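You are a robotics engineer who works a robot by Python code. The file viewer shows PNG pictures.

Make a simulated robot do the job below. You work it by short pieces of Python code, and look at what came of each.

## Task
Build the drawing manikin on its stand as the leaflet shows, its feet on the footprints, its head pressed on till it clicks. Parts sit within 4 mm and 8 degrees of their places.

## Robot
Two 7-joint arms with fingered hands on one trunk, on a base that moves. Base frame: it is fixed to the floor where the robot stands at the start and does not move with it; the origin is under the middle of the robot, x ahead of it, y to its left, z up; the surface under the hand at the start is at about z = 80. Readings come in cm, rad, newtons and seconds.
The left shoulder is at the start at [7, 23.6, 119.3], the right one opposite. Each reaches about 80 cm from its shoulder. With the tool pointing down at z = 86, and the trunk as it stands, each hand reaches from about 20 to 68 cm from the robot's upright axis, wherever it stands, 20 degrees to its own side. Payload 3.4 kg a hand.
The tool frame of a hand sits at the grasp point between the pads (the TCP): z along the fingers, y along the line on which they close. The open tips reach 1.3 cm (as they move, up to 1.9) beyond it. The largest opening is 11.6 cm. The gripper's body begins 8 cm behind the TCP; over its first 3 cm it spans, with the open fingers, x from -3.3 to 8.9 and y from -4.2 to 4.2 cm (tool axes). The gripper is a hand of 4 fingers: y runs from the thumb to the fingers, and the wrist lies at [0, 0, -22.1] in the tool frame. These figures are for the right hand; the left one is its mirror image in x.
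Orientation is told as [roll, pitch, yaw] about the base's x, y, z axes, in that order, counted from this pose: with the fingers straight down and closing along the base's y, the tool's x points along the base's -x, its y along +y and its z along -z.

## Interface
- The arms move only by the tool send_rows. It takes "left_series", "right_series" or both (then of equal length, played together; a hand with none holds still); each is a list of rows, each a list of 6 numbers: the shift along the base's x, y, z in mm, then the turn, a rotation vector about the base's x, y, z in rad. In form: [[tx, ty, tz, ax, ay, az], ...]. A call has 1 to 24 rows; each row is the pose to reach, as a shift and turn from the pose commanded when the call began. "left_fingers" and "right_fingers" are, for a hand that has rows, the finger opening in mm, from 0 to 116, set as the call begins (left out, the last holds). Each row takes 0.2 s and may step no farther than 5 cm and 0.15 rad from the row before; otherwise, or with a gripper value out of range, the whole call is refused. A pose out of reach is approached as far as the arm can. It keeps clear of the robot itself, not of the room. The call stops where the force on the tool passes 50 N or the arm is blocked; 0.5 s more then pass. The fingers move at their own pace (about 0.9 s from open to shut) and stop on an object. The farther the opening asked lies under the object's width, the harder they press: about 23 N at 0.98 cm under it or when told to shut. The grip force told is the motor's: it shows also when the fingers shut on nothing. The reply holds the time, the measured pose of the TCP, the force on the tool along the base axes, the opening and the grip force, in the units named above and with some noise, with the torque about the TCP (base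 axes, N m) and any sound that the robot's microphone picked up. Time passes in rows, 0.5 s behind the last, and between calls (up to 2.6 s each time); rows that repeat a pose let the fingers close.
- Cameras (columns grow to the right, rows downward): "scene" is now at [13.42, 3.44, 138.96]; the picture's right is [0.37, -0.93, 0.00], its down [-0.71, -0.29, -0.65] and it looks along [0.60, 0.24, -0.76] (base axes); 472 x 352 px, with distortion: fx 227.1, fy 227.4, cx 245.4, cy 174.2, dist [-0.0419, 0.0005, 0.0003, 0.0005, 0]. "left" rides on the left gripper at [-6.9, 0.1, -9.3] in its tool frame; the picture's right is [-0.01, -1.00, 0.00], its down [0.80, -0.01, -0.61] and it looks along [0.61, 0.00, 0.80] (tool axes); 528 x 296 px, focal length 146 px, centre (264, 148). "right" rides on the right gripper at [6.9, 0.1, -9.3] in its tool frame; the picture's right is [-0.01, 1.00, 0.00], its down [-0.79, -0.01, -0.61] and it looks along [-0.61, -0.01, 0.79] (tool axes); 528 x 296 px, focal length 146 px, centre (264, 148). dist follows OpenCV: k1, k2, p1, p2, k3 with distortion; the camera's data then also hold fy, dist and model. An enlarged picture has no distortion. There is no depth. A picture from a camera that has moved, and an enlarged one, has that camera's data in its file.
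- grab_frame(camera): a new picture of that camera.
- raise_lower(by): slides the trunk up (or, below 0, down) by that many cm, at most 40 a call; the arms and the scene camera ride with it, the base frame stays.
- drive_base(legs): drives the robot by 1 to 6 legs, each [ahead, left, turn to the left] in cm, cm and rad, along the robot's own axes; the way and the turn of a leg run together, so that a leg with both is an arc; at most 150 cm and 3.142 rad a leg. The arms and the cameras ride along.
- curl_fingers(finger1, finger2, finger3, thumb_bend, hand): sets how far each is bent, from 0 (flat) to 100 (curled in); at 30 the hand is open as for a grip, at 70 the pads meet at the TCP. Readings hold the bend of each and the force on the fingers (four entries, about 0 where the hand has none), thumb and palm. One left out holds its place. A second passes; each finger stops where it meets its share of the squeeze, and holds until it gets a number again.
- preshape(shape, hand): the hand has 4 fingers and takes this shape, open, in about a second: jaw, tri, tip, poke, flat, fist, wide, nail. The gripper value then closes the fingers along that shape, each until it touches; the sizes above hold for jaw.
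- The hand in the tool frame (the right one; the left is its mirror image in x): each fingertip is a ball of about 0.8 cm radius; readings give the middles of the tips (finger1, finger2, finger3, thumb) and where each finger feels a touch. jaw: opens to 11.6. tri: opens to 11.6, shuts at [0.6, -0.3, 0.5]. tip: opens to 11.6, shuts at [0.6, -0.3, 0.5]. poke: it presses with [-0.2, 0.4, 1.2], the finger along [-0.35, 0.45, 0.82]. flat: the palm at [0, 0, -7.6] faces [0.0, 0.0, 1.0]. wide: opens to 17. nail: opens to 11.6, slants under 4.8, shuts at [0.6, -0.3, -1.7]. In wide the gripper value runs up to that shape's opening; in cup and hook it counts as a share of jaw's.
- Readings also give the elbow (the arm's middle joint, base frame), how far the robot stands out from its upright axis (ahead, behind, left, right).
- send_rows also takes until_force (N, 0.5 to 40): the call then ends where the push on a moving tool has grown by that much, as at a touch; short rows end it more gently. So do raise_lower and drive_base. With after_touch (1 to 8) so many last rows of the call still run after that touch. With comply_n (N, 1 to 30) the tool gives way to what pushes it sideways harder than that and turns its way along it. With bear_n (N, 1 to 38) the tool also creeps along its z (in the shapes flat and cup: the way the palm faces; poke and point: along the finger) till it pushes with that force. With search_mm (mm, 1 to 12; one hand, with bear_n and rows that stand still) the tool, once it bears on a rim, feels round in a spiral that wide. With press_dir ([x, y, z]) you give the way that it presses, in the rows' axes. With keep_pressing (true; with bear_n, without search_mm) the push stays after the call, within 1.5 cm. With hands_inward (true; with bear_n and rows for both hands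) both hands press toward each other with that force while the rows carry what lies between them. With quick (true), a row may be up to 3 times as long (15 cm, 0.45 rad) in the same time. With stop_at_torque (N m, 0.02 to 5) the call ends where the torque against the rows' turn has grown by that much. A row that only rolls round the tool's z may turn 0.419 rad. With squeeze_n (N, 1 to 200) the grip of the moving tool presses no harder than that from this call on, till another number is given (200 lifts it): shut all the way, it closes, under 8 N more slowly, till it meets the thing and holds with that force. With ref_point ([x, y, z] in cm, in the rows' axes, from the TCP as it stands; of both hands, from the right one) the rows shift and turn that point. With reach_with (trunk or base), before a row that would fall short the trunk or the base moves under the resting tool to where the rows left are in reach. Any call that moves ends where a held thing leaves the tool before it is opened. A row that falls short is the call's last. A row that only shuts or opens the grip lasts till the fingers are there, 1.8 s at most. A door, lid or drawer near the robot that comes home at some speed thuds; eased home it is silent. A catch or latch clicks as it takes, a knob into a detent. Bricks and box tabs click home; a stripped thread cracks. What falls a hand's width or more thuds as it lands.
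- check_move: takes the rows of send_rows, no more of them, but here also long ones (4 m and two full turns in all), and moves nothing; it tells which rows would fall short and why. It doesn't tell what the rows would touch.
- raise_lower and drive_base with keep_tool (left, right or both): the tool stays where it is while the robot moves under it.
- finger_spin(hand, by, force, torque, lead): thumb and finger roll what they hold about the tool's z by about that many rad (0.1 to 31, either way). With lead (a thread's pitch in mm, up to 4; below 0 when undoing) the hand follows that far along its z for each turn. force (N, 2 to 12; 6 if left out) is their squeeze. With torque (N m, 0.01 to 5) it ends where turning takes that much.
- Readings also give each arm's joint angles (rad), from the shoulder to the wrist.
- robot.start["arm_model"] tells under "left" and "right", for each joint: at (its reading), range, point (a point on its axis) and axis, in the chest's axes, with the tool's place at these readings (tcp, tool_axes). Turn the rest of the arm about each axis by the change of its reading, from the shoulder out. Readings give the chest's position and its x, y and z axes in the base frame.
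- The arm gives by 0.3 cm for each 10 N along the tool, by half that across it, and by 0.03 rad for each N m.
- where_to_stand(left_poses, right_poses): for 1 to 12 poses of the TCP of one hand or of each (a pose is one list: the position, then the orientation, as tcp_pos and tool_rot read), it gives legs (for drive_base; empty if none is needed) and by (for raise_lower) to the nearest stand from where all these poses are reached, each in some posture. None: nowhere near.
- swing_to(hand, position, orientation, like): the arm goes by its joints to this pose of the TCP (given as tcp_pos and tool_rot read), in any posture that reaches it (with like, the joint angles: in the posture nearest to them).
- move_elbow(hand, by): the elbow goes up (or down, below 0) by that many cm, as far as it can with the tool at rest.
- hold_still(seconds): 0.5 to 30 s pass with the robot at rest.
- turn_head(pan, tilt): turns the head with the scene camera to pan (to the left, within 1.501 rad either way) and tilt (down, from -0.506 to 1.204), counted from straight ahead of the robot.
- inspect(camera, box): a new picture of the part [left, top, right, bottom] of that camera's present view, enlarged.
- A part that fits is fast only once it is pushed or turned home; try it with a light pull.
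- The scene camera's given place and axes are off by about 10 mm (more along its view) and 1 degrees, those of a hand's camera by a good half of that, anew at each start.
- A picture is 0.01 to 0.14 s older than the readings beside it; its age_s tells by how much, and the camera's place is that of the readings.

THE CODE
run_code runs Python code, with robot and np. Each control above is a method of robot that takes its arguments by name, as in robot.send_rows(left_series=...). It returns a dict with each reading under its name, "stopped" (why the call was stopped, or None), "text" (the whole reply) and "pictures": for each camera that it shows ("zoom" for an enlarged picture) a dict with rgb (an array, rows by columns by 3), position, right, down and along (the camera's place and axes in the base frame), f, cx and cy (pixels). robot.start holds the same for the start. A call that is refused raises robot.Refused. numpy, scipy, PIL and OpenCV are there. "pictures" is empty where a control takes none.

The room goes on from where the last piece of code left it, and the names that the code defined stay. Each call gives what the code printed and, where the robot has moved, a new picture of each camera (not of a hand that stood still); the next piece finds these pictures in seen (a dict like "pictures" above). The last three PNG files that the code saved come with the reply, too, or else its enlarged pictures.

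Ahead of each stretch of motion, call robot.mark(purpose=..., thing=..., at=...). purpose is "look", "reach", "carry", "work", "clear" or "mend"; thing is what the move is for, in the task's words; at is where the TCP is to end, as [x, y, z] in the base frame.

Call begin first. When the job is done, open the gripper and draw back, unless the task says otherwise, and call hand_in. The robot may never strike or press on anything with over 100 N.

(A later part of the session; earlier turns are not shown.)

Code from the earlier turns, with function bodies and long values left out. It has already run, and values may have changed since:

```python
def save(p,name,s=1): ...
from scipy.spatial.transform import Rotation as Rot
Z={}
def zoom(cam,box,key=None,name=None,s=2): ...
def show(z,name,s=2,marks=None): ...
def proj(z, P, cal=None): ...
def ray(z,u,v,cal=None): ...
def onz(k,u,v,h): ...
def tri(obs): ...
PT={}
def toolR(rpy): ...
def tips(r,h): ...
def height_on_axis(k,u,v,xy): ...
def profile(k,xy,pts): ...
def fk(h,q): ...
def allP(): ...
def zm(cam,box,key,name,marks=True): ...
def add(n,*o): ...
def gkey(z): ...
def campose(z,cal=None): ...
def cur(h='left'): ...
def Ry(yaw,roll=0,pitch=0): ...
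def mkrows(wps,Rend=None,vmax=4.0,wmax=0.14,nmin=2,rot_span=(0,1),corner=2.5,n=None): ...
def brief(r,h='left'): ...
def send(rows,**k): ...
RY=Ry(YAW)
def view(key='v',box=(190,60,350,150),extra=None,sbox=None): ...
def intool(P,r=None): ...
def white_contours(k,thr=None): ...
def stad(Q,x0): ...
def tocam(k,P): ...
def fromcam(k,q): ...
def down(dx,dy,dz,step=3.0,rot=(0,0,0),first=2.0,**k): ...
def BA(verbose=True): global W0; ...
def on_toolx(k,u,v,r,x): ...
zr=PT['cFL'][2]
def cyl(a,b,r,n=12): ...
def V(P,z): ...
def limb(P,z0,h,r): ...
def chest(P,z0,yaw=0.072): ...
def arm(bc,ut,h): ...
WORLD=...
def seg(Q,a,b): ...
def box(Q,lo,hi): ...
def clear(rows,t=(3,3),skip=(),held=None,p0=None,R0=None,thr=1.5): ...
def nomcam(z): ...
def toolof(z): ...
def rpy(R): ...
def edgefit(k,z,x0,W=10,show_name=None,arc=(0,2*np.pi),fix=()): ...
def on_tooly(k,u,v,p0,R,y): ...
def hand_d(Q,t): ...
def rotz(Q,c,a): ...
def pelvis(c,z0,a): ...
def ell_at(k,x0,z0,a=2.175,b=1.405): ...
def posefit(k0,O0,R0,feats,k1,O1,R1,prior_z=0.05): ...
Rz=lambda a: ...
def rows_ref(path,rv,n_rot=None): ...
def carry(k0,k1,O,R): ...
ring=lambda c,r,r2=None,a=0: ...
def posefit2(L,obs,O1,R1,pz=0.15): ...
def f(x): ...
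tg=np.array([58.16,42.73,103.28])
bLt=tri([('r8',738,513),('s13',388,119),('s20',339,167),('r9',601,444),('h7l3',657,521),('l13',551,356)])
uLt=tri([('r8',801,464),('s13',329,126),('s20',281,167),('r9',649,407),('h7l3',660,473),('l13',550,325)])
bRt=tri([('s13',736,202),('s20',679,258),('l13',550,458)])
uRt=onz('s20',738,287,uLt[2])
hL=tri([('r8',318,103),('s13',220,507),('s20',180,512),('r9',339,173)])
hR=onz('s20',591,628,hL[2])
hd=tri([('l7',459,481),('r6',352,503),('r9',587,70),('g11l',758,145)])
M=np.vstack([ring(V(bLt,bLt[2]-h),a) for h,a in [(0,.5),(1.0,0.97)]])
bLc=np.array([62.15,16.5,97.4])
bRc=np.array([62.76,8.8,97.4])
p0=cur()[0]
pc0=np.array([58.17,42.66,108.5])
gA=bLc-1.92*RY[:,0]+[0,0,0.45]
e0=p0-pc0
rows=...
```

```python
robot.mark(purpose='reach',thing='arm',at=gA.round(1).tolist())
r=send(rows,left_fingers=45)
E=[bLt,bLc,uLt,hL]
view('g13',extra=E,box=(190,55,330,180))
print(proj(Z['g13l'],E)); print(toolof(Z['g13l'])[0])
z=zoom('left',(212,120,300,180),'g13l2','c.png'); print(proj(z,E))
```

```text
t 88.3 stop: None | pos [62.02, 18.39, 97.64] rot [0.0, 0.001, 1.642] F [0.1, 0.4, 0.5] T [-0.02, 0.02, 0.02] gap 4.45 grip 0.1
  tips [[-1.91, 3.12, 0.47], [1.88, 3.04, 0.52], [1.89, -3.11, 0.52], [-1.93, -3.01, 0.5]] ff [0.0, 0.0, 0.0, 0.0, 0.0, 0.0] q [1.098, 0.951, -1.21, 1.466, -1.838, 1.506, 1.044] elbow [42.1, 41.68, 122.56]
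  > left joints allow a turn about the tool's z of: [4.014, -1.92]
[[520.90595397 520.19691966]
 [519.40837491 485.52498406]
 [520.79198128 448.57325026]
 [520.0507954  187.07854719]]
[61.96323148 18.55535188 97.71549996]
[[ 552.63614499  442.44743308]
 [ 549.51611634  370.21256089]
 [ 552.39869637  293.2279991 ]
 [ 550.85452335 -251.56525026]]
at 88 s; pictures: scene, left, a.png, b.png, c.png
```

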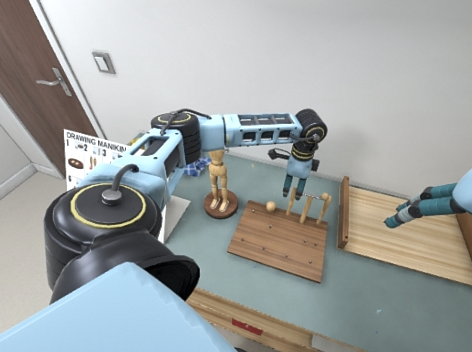

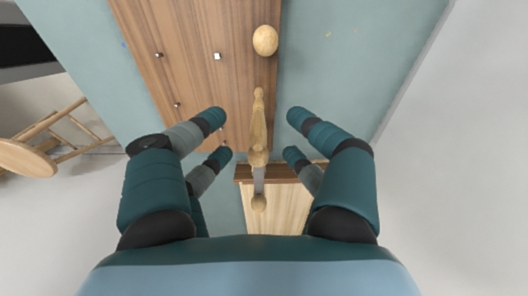

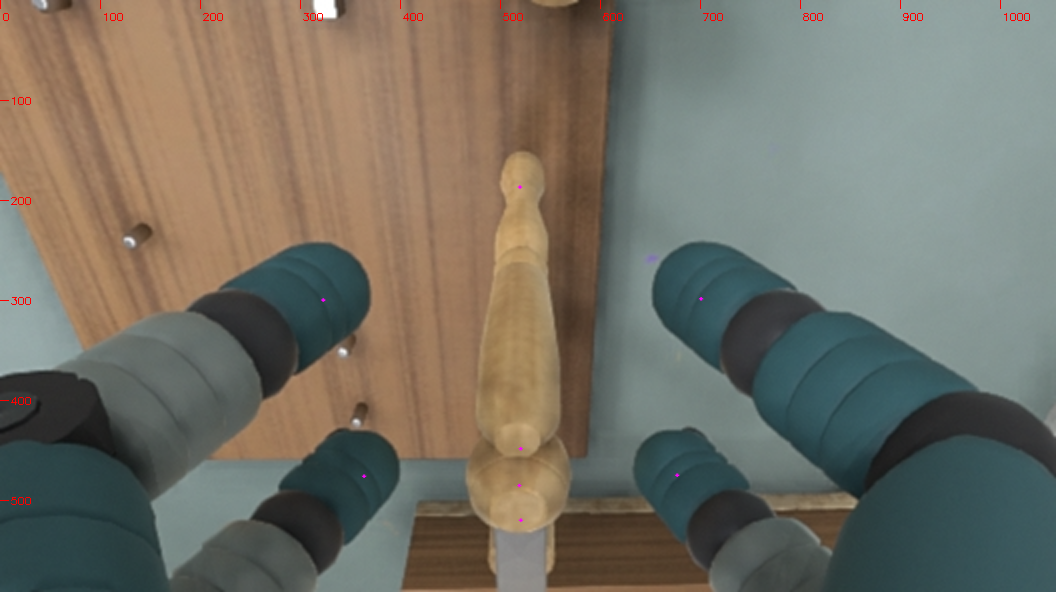

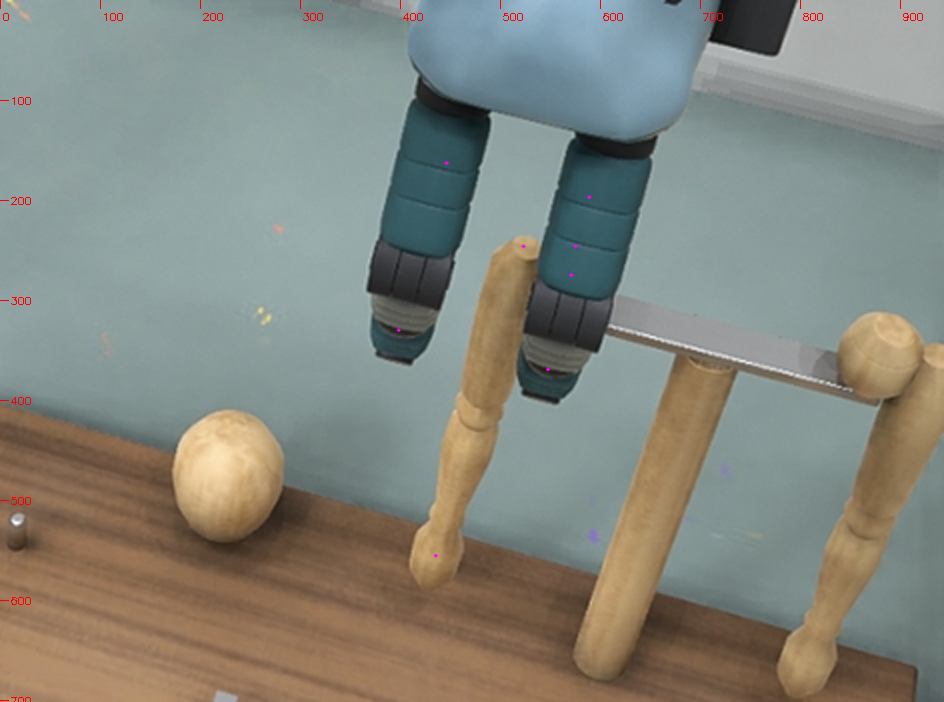

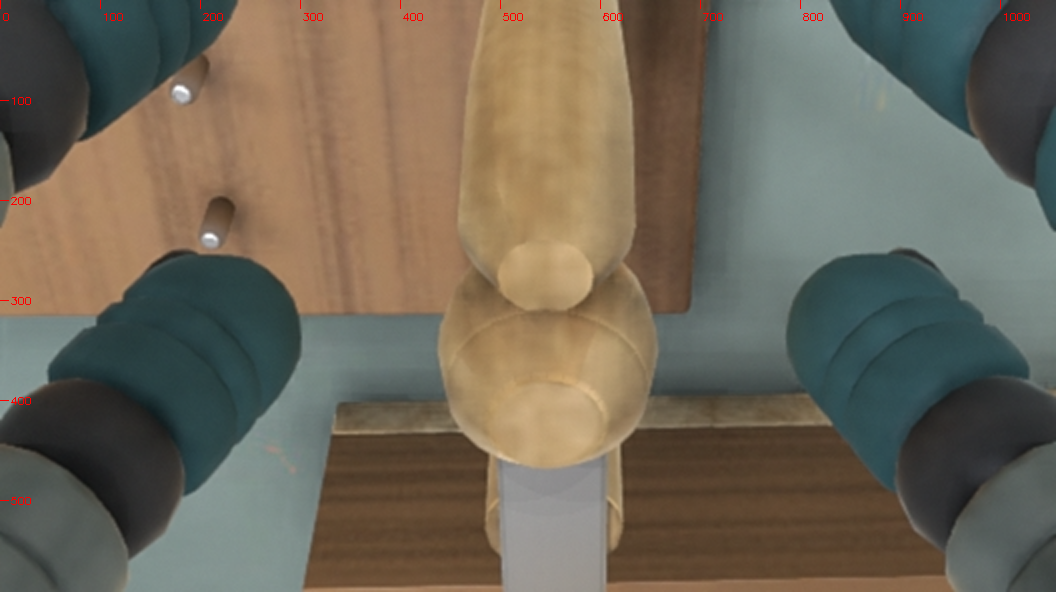

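```python
zoom('left',(225,15,313,65),'g13l4')
r=send([[0,0,0,0,0,0]]*2,left_fingers=6,squeeze_n=14)
view('g14',extra=E,box=(190,55,330,180))
z=zoom('left',(212,120,300,180),'g14l2','c.png')
```

```text
t 93.7 stop: None | pos [62.03, 18.44, 97.65] rot [-0.001, 0.001, 1.642] F [0.0, 0.7, -0.3] T [-0.05, -0.03, 0.01] gap 1.13 grip 13.0
  tips [[-1.93, 0.37, 0.03], [1.94, 1.32, 0.4], [1.89, -1.39, 0.36], [-1.84, -0.71, 0.13]] ff [0.0, 11.7, 11.7, 0.0, 0.0, 0.1] q [1.098, 0.953, -1.21, 1.468, -1.838, 1.506, 1.044] elbow [41.88, 42.01, 122.54]
  > left_mean force: [0.03, -0.05, -0.09]
  > left_touch: [-, [1.87, 0.76, 0.41], [1.94, -0.89, 0.42], -]
  > right_mean force: [0.12, -0.01, -0.1]
  > left joints allow a turn about the tool's z of: [4.014, -1.92]
at 94 s; pictures: scene, left, a.png, b.png, c.png
```

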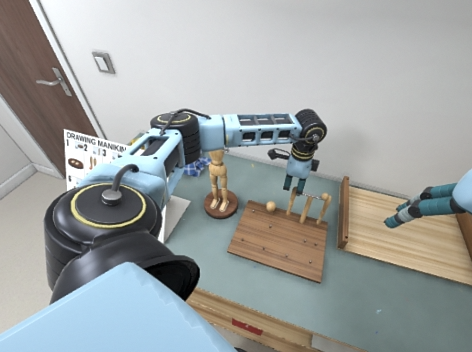

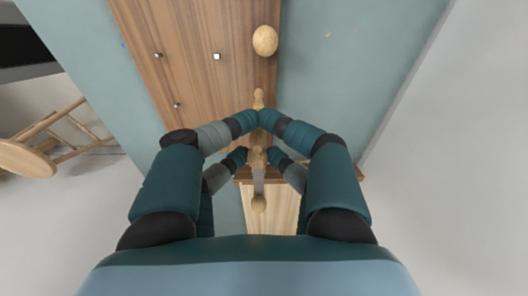

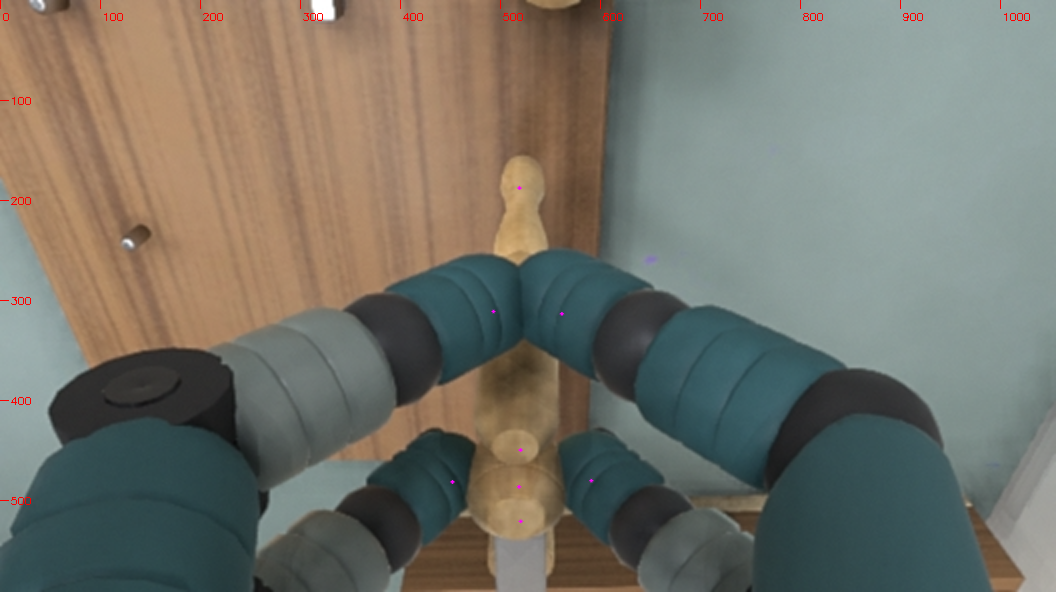

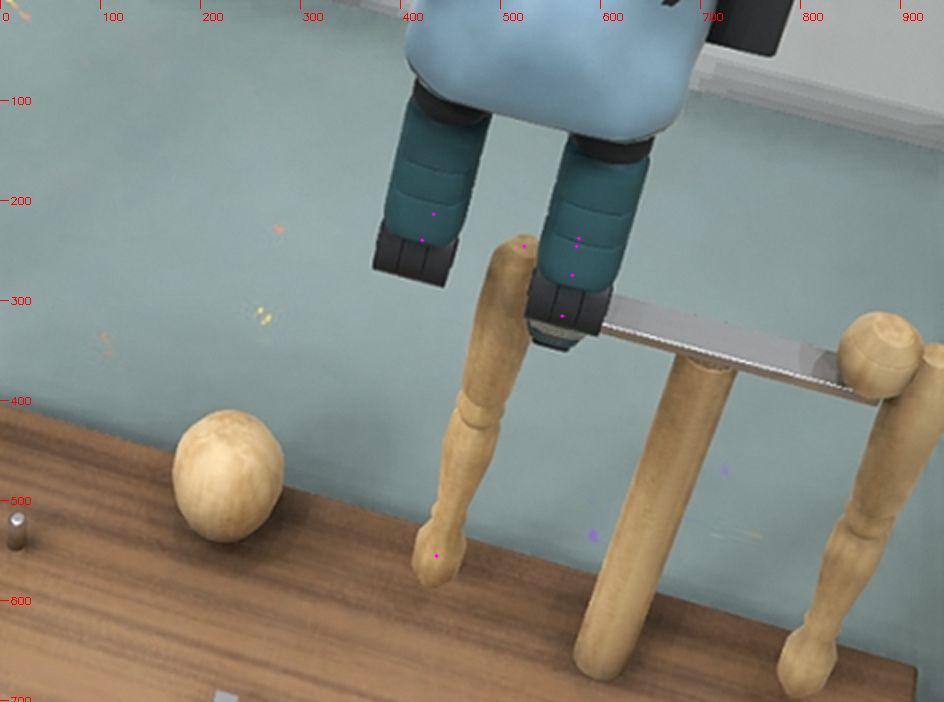

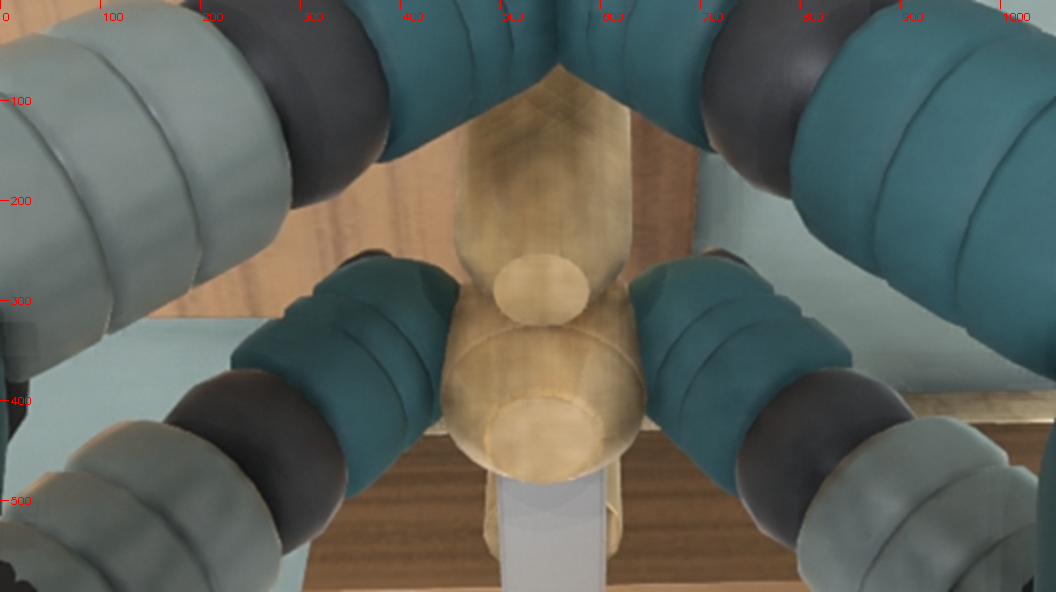

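```python
WORLD.pop('armL',None)
pg=np.array([62.0,18.48,97.7]); ach=np.radians(92.9); RA=Ry(ach); uL=np.array([np.cos(ach),np.sin(ach),0])
pegL=np.array([58.16,42.7,109.55])+3.85*uL
pre=pegL+[0,0,0.8+1.15+0.35]-1.92*RA[:,0]-RA[:,1]*2.2
rows=mkrows([pg+[0,0,8.5],[63.2,36,112.2],[63.0,48.7,112.2],pre],RA,vmax=3.6,corner=[4.5,5,2.5],rot_span=(0.3,0.8)); print(len(rows),pre)
print((np.array(rows)[:,:3]/10+cur()[0]).round(1).tolist())
heldL=[([1.92,0,0.2],[1.92,0,0.6],1.0),([0.55,0,0.6],[0.4,0,14],0.82)]
clear(rows,t=(0.6,1.4),held=heldL,thr=2.0)
print(robot.check_move(left_series=rows)['text'])
```

```text
16 [ 60.06526132  48.57391516 111.85      ]
[[62.0, 18.4, 98.1], [62.0, 18.4, 99.4], [62.0, 18.5, 101.5], [62.0, 18.9, 104.4], [62.2, 21.1, 106.9], [62.4, 24.3, 108.2], [62.6, 27.5, 109.3], [62.8, 30.7, 110.4], [63.0, 34.0, 111.4], [63.1, 37.3, 112.0], [63.1, 40.7, 112.2], [63.1, 44.1, 112.2], [63.0, 47.1, 112.2], [61.8, 48.6, 112.1], [60.5, 48.6, 111.9], [60.1, 48.6, 111.8]]
near: {('post', 'f2'): (0.21, 0), ('post', 'f3'): (0.45, 0), ('post', 'held0'): (-0.28, 0), ('post', 'held1'): (0.05, 0), ('chest', 'f1'): (1.26, 10), ('chest', 'f2'): (0.89, 12), ('chest', 'held1'): (1.22, 15), ('chest', 'held0'): (1.5, 15)}
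every row is in reach
left fingertips at the last pose, as now bent (base frame): [[59.4, 50.4, 111.8], [58.6, 46.5, 111.5], [61.4, 46.7, 111.5], [60.5, 50.4, 111.7]]
at 94 s; pictures: scene
```

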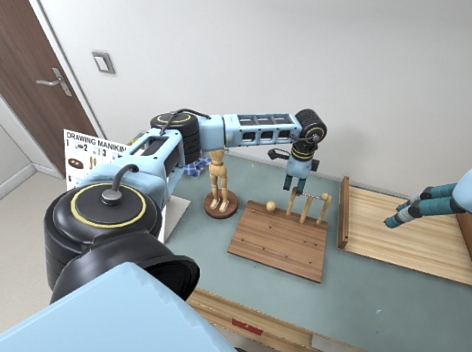

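```python
robot.mark(purpose='carry',thing='arm',at=[57.9,48.5,109.6])
r=send(rows)
view('h9',extra=[pegL],box=(190,55,330,180))
z=zoom('left',(195,120,295,215),'h9l2','c.png'); print(proj(z,[pegL]))
```

```text
t 97.4 stop: None | pos [59.86, 48.32, 111.87] rot [-0.003, 0.004, 1.623] F [0.4, -0.1, -1.1] T [0.01, 0.02, 0.02] gap 1.13 grip 12.4
  tips [[-1.93, 0.37, 0.03], [1.86, 1.33, 0.44], [1.89, -1.39, 0.36], [-1.84, -0.71, 0.13]] ff [0.0, 11.3, 11.4, 0.1, 0.0, 0.1] q [1.164, 1.717, -1.082, 1.552, -1.515, 1.653, 0.401] elbow [30.1, 56.06, 131.7]
  > left_touch: [-, [1.86, 0.77, 0.38], [1.86, -0.9, 0.34], -]
  > left joints allow a turn about the tool's z of: [3.316, -2.443]
[478.00863166 146.0639819 ]
at 97 s; pictures: scene, left, a.png, b.png, c.png
```

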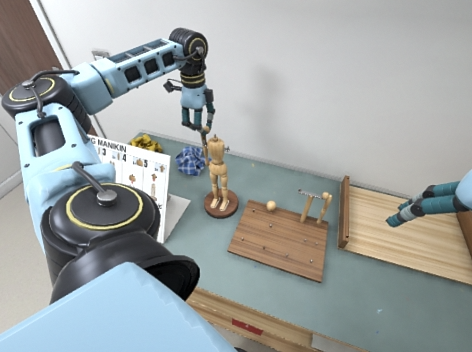

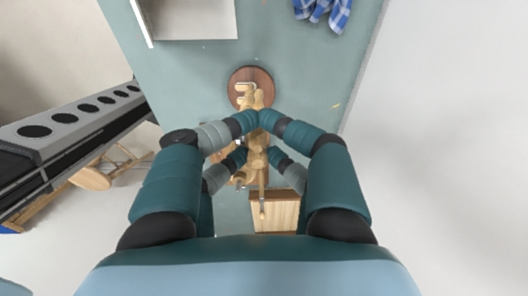

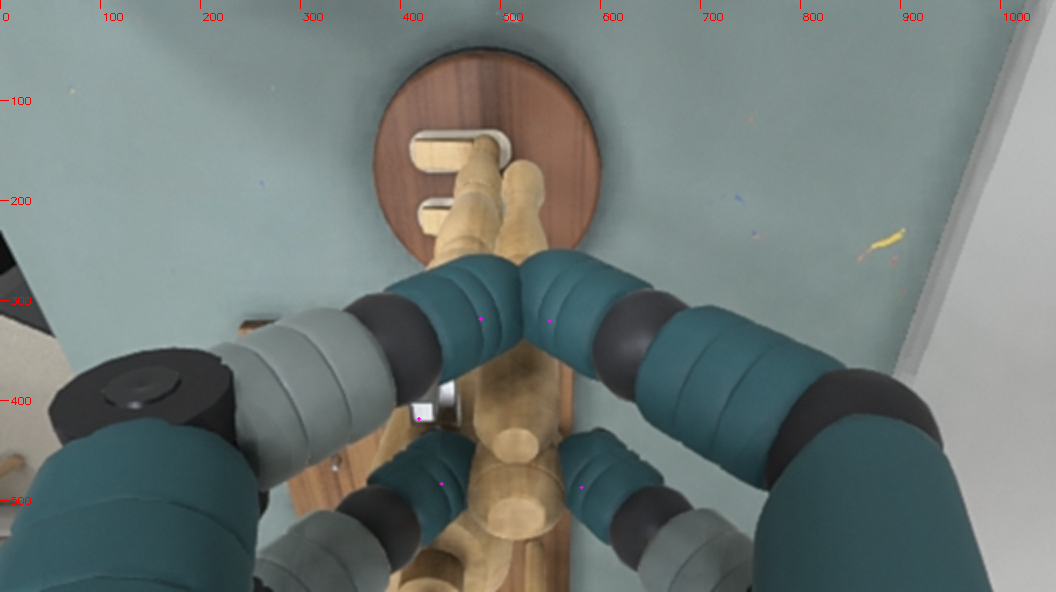

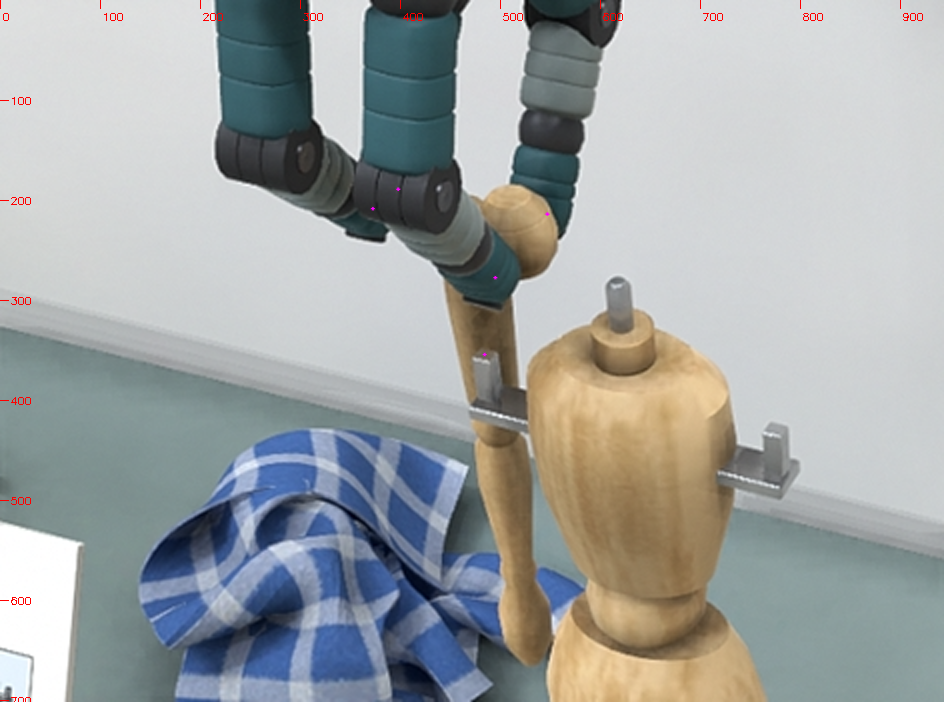

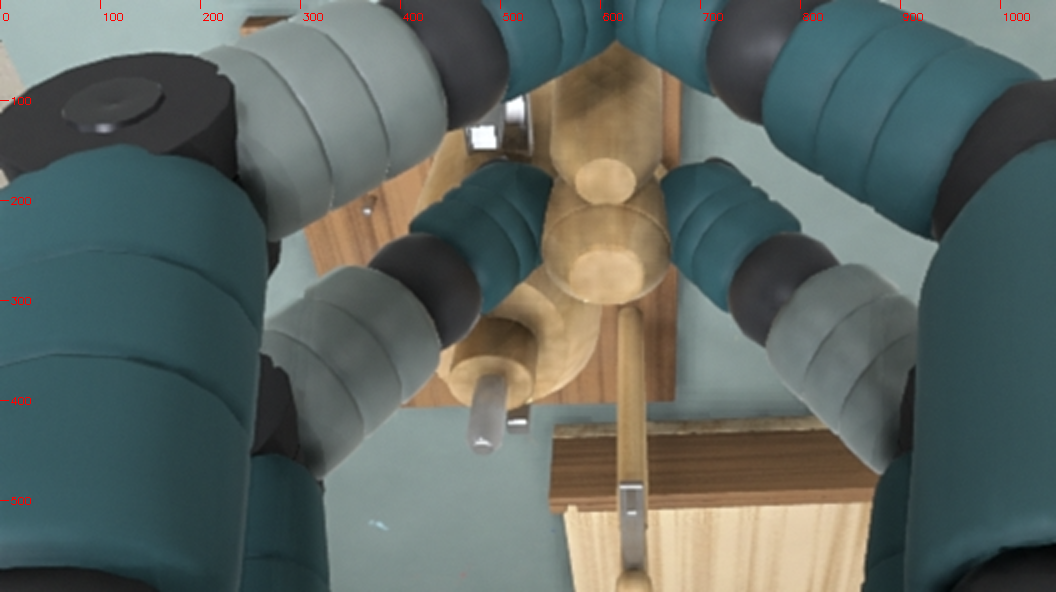

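```python
zoom('left',(212,130,300,195),'h9l3','a.png')
zoom('scene',(185,112,245,157),'h9s2','b.png')
zoom('left',(215,70,303,119),'h9l4','c.png')
```

```text
at 97 s; pictures: a.png, b.png, c.png
```

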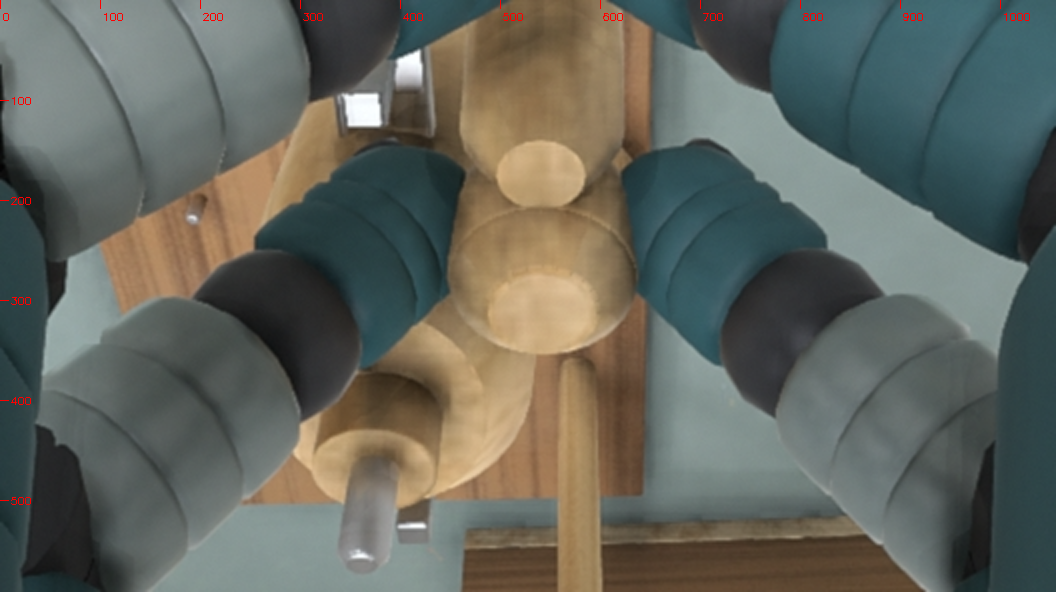

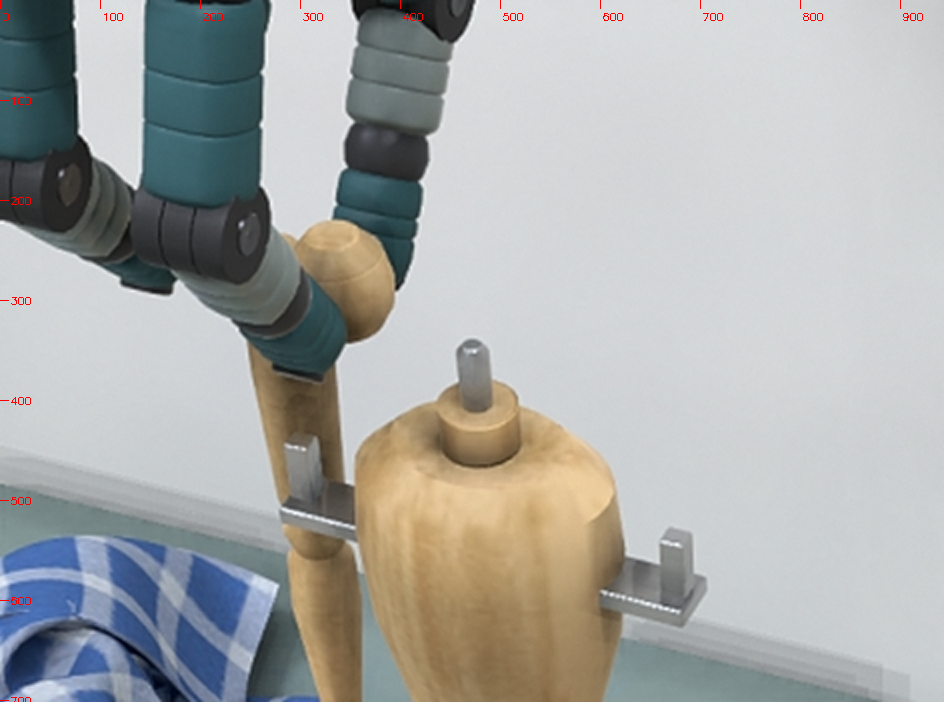

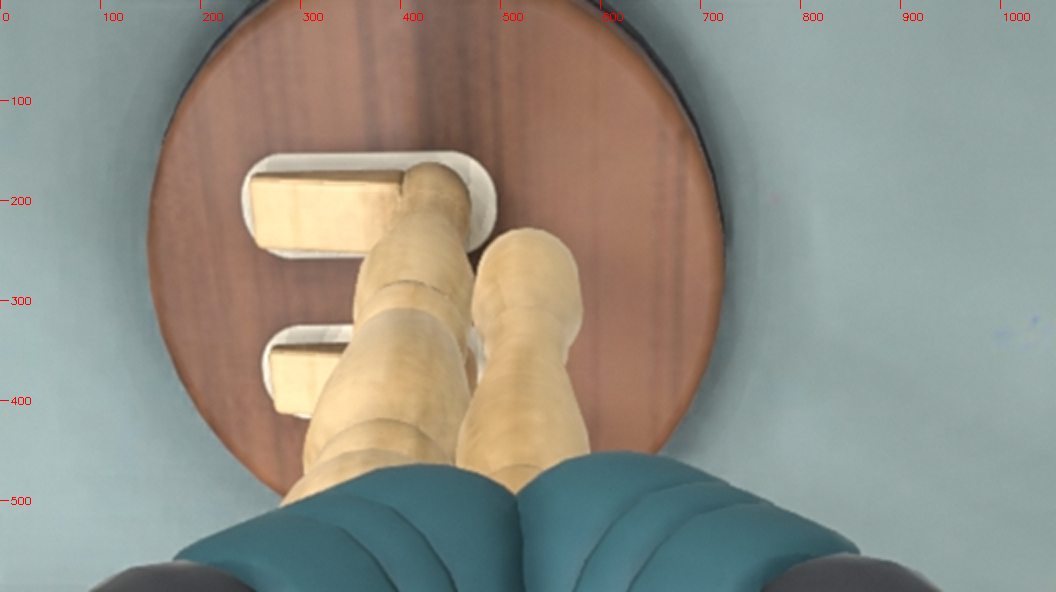

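```python
def trie(obs):
    P=tri(obs); return P,[ (proj(Z[k],P)-[u,v]).round(1).tolist() for k,u,v in obs]
for n,o in dict(pegL=[('h9l3',363,110),('h9s2',300,441)],neck=[('h9l3',362,564),('h9s2',472,344)],pegR=[('h9l3',414,533),('h9s2',676,535)],ball=[('h9l3',542,312),('h9s2',335,234)]).items():
    P,e=trie(o); PT['m_'+n]=P; print(n,P.round(3),e)
bt=PT['m_ball']; ut=onz('h9l3',541,174,bt[2]-0.53); print('upper top',ut,np.degrees(np.arctan2(*(ut-bt)[1::-1])))
hn,e=trie([('h9l4',528,300),('h9s',525,625)]); print('hand',hn,e,hn-bt, 'rest',hL-bLt)
print(np.degrees(np.arctan2(*(PT['m_pegL']-PT['m_pegR'])[1::-1])))
print(toolof(Z['h9l3'])[0])
```

```text
pegL [ 58.047  46.619 109.413] [[0.3, 0.3], [-0.2, 0.1]]
neck [ 58.262  42.771 112.651] [[1.2, 1.2], [-0.7, 0.7]]
pegR [ 58.46   38.921 109.399] [[1.4, 1.5], [-1.1, 1.1]]
ball [ 60.133  46.72  112.687] [[4.6, 4.7], [-2.4, 2.2]]
upper top [ 60.02609593  47.98552133 112.15652944] 94.8350667035635
hand [60.03042881 47.90521354 98.29435776] [[-1.7, -2.0], [1.1, -0.5]] [ -0.10270985   1.18514132 -14.39217168] rest [ -0.2484173    1.36649226 -14.21530374]
93.07303991682015
[ 59.989916    48.56487927 111.84030691]
at 97 s; pictures: none, as the robot has not moved
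```

```python
mouth=np.array([60.165,46.55,110.64]); tg=PT['m_pegL'].copy()
ax=np.array([np.cos(0.054),np.sin(0.054),0])
rv=(Rot.from_rotvec([0,0,-0.02])*Rot.from_rotvec(ax*0.06)).as_rotvec(); d=tg+[0,0,0.55]-mouth; print(rv,d)
ref=mouth-toolof(Z['h9l3'])[0]
path=[[d[0]*s,d[1]*s,d[2]*w] for s,w in [(0.15,0),(0.5,0.1),(0.85,0.4),(1,0.8),(1,1)]]
r=send(rows_ref(path,rv,3),ref_point=ref.tolist())
z=zoom('left',(212,130,300,195),'h10l3'); m2,_=carry('h9l3','h10l3',mouth,np.eye(3)); b2,_=carry('h9l3','h10l3',np.array([60.16,46.69,112.69]),np.eye(3)); print(m2,b2)
E=[PT['m_neck'],PT['m_pegR'],tg,b2,m2]
show(z,'a.png',marks=proj(z,E)/2-.5); print(proj(z,E))
z=zoom('scene',(185,112,245,157),'h10s2'); show(z,'b.png',marks=proj(z,E)/2-.5); print(proj(z,E))
```

```text
[ 0.05994293  0.00263919 -0.019994  ] [-2.11845705  0.06920827 -0.67731499]
t 98.7 stop: None | pos [57.87, 48.48, 111.56] rot [0.0, -0.054, 1.61] F [0.2, 0.0, -0.9] T [0.02, 0.01, 0.01] gap 1.13 grip 12.5
  tips [[-1.93, 0.37, 0.03], [1.86, 1.33, 0.44], [1.89, -1.39, 0.36], [-1.84, -0.71, 0.13]] ff [0.0, 11.3, 11.4, 0.1, 0.0, 0.0] q [1.147, 1.782, -1.1, 1.672, -1.529, 1.637, 0.445] elbow [28.85, 56.59, 131.81]
  > left_touch: [-, [1.92, 0.91, 0.32], [1.93, -0.93, 0.39], -]
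  > left joints allow a turn about the tool's z of: [3.316, -2.443]
[ 58.00895018  46.64798555 110.12862136] [ 58.01172033  46.67609861 112.18320818]
[[561.96137188 624.54821048]
 [567.82405108 597.69974503]
 [555.53912634 155.55262337]
 [549.40411914 319.42713531]
 [551.48056568 191.58806857]]
[[471.39097597 344.59428439]
 [675.0017466  535.99810825]
 [299.93714982 440.97365503]
 [279.05148862 319.9966673 ]
 [293.22523448 411.06487174]]
at 99 s; pictures: scene, left, a.png, b.png
```

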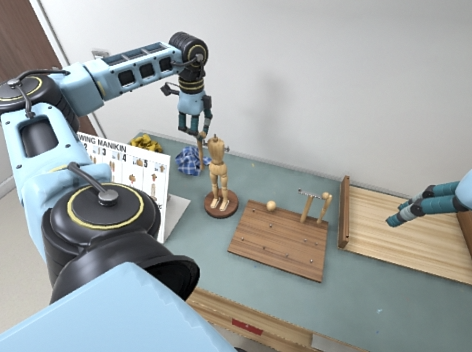

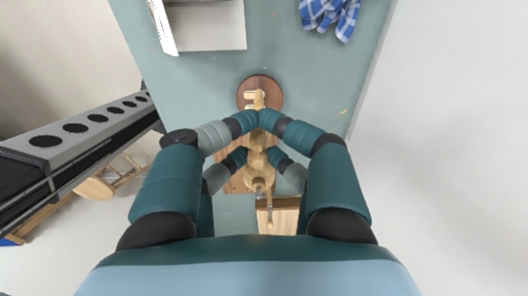

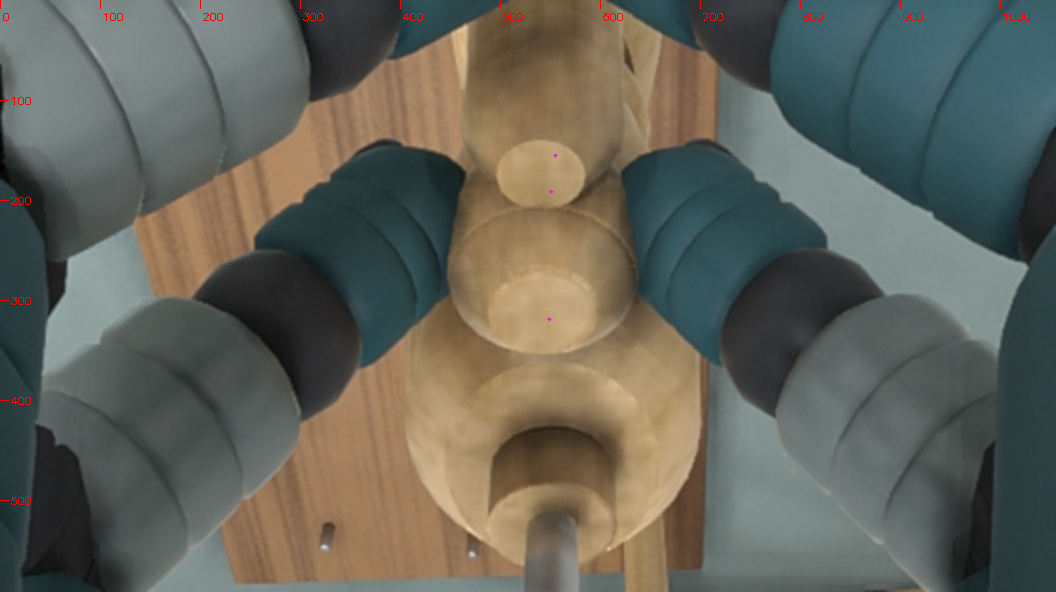

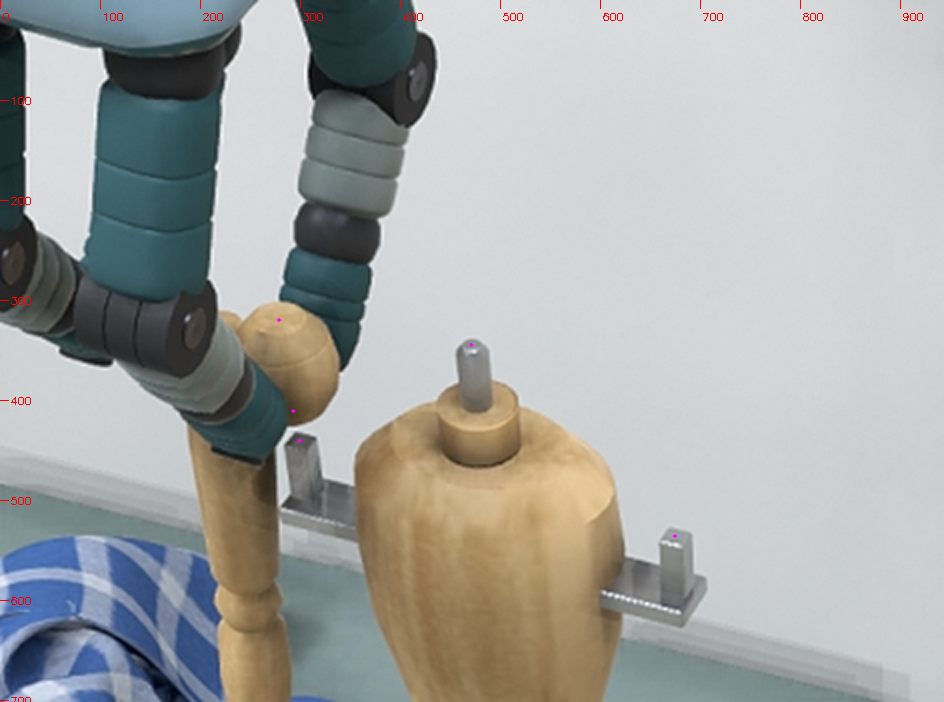

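```python
r=down(0.4,-0.3,23,first=1.5,until_force=3.5)
z=zoom('scene',(180,112,260,190),'i10s','b.png'); zoom('left',(212,130,300,205),'i10l','a.png')
```

```text
t 100.9 stop: None | pos [57.82, 48.45, 109.25] rot [0.0, -0.052, 1.608] F [0.1, -0.3, 1.6] T [-0.04, -0.01, 0.01] gap 1.13 grip 12.7
  tips [[-1.93, 0.37, 0.03], [1.86, 1.33, 0.44], [1.89, -1.39, 0.36], [-1.84, -0.71, 0.13]] ff [0.1, 11.6, 11.6, 0.0, 0.0, 0.0] q [1.117, 1.785, -1.143, 1.679, -1.529, 1.564, 0.45] elbow [28.85, 56.59, 131.81]
  > left_touch: [-, [1.86, 0.76, 0.43], [1.9, -0.92, 0.44], -]
  > left joints allow a turn about the tool's z of: [3.316, -2.443]
  moved [-0.05 -0.03 -2.31]
at 101 s; pictures: scene, left, b.png, a.png
```

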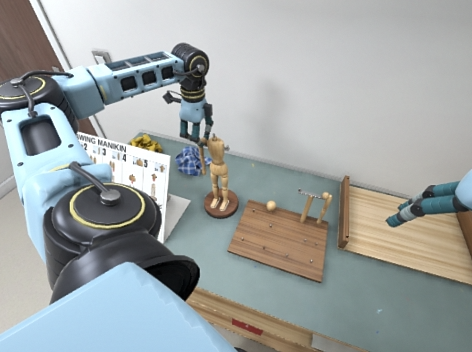

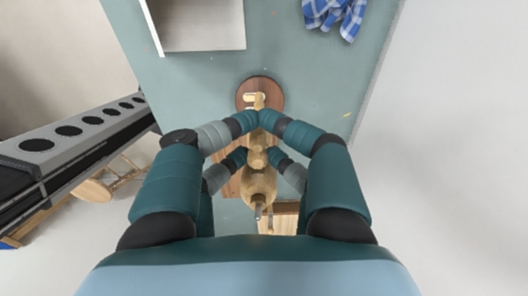

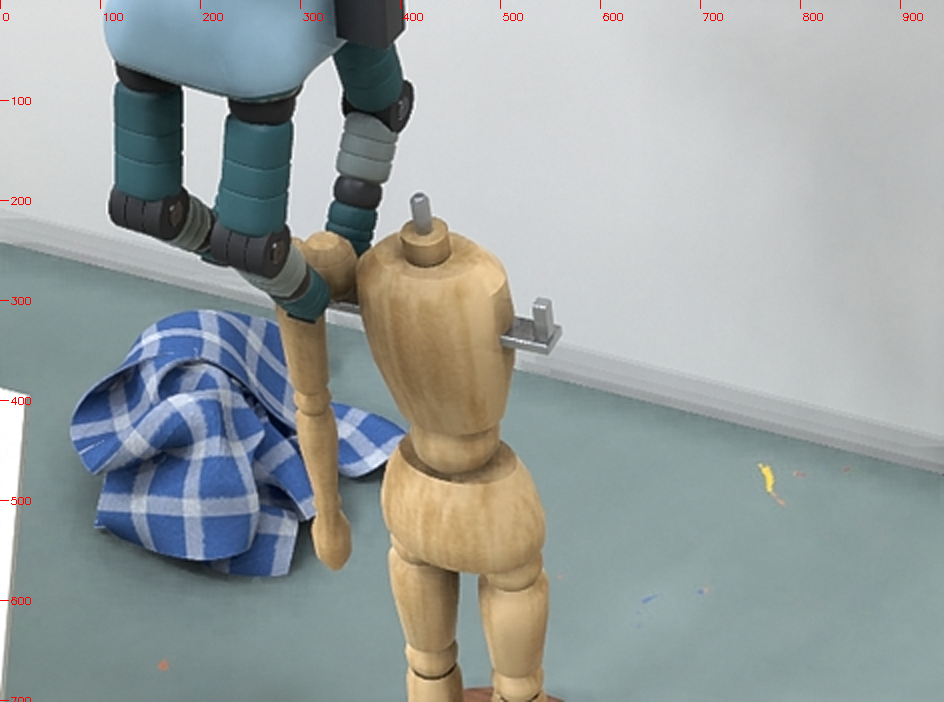

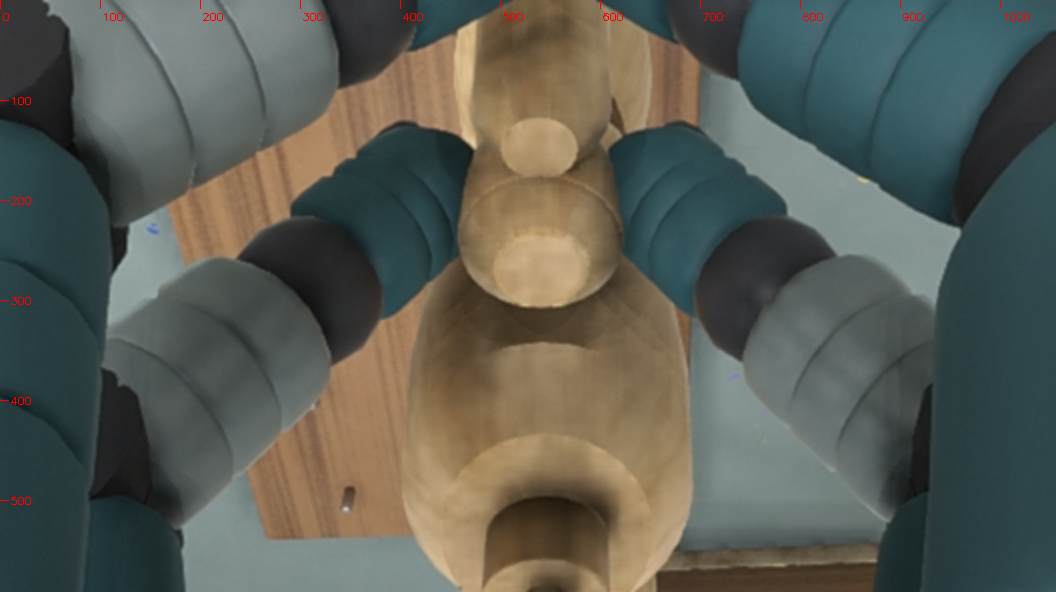

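```python
print('ball top',height_on_axis('i10s',324,241,tg))
WORLD['armL2']=arm(V(tg,109.15),tg+[-0.07,1.28,0.25],V(tg+[-0.1,1.6,0],96))
p0=cur()[0]; pc0=np.array([57.9,48.5,109.2]); e0=p0-pc0
gA=bRc+1.88*RY[:,0]+[0,0,0.35]
rows=[[0,0,0,0,0,0]]*2+mkrows([p0+[0,0,5.5],p0+[0.6,-13,5.5],V(gA,104.5)+e0,gA+e0],RY,vmax=4.2,corner=[2.5,4,3],rot_span=(0.08,0.5)); print(len(rows),gA)
print((np.array(rows)[:,:3]/10+pc0).round(1).tolist()); clear(rows,t=(3.05,3.05),p0=pc0,R0=cur()[1])
c=robot.check_move(left_series=rows)['text']; print(c)
if c.startswith('every row'):
    robot.mark(purpose='reach',thing='arm',at=gA.round(1).tolist())
    r=send(rows,left_fingers=45)
    E=[bRt,bRc,uRt,hR]
    view('g15',extra=E,box=(190,45,330,170))
    print(proj(Z['g15l'],E)); print(toolof(Z['g15l'])[0])
    z=zoom('left',(212,90,300,150),'g15l2','c.png'); print(proj(z,E))
```

```text
ball top [ 58.00094482  46.68314284 110.02146485]
20 [62.89605155  6.92492934 97.75      ]
[[57.9, 48.5, 109.2], [57.9, 48.5, 109.2], [57.9, 48.5, 109.6], [57.9, 48.5, 111.0], [57.9, 48.4, 113.2], [58.0, 45.9, 114.7], [58.2, 42.0, 114.7], [58.4, 38.0, 114.7], [58.8, 34.1, 114.1], [59.3, 30.3, 112.8], [59.9, 26.6, 111.5], [60.5, 22.8, 110.2], [61.0, 19.1, 108.8], [61.6, 15.3, 107.5], [62.2, 11.6, 106.2], [62.7, 8.1, 104.6], [62.9, 6.9, 101.8], [62.9, 6.9, 99.5], [62.9, 6.9, 98.2], [62.9, 6.9, 97.8]]
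near: {('armL2', 'f2'): (1.28, 2), ('armL2', 'f3'): (1.12, 0), ('armR', 'f1'): (1.2, 19), ('armR', 'th'): (1.21, 19), ('post', 'f1'): (1.5, 19)}
every row is in reach
left fingertips at the last pose, as now bent (base frame): [[62.3, 8.7, 97.5], [61.7, 4.9, 97.2], [64.4, 5.1, 97.2], [63.4, 8.8, 97.4]]
t 106.0 stop: None | pos [62.96, 6.94, 97.61] rot [-0.003, -0.004, 1.643] F [0.1, -0.8, 0.3] T [0.0, 0.06, -0.04] gap 4.46 grip 0.0
  tips [[-1.92, 3.06, 0.43], [1.94, 3.14, 0.6], [1.78, -3.12, 0.53], [-1.97, -2.97, 0.51]] ff [0.0, 0.0, 0.0, 0.0, 0.0, 0.0] q [1.218, 0.564, -1.271, 1.119, -1.89, 1.536, 1.086] elbow [44.18, 31.32, 122.09]
  > left joints allow a turn about the tool's z of: [4.014, -1.92]
[[506.71025583 385.96600848]
 [508.08707227 359.24409365]
 [508.68478682 446.78505701]
 [514.04022473 212.57240775]]
[62.97248519  7.12786305 97.65431641]
[[523.06108886 360.04093718]
 [525.92952289 304.36899188]
 [527.17479037 486.750223  ]
 [538.3322111   -1.20409781]]
at 106 s; pictures: scene, left, a.png, b.png, c.png
```

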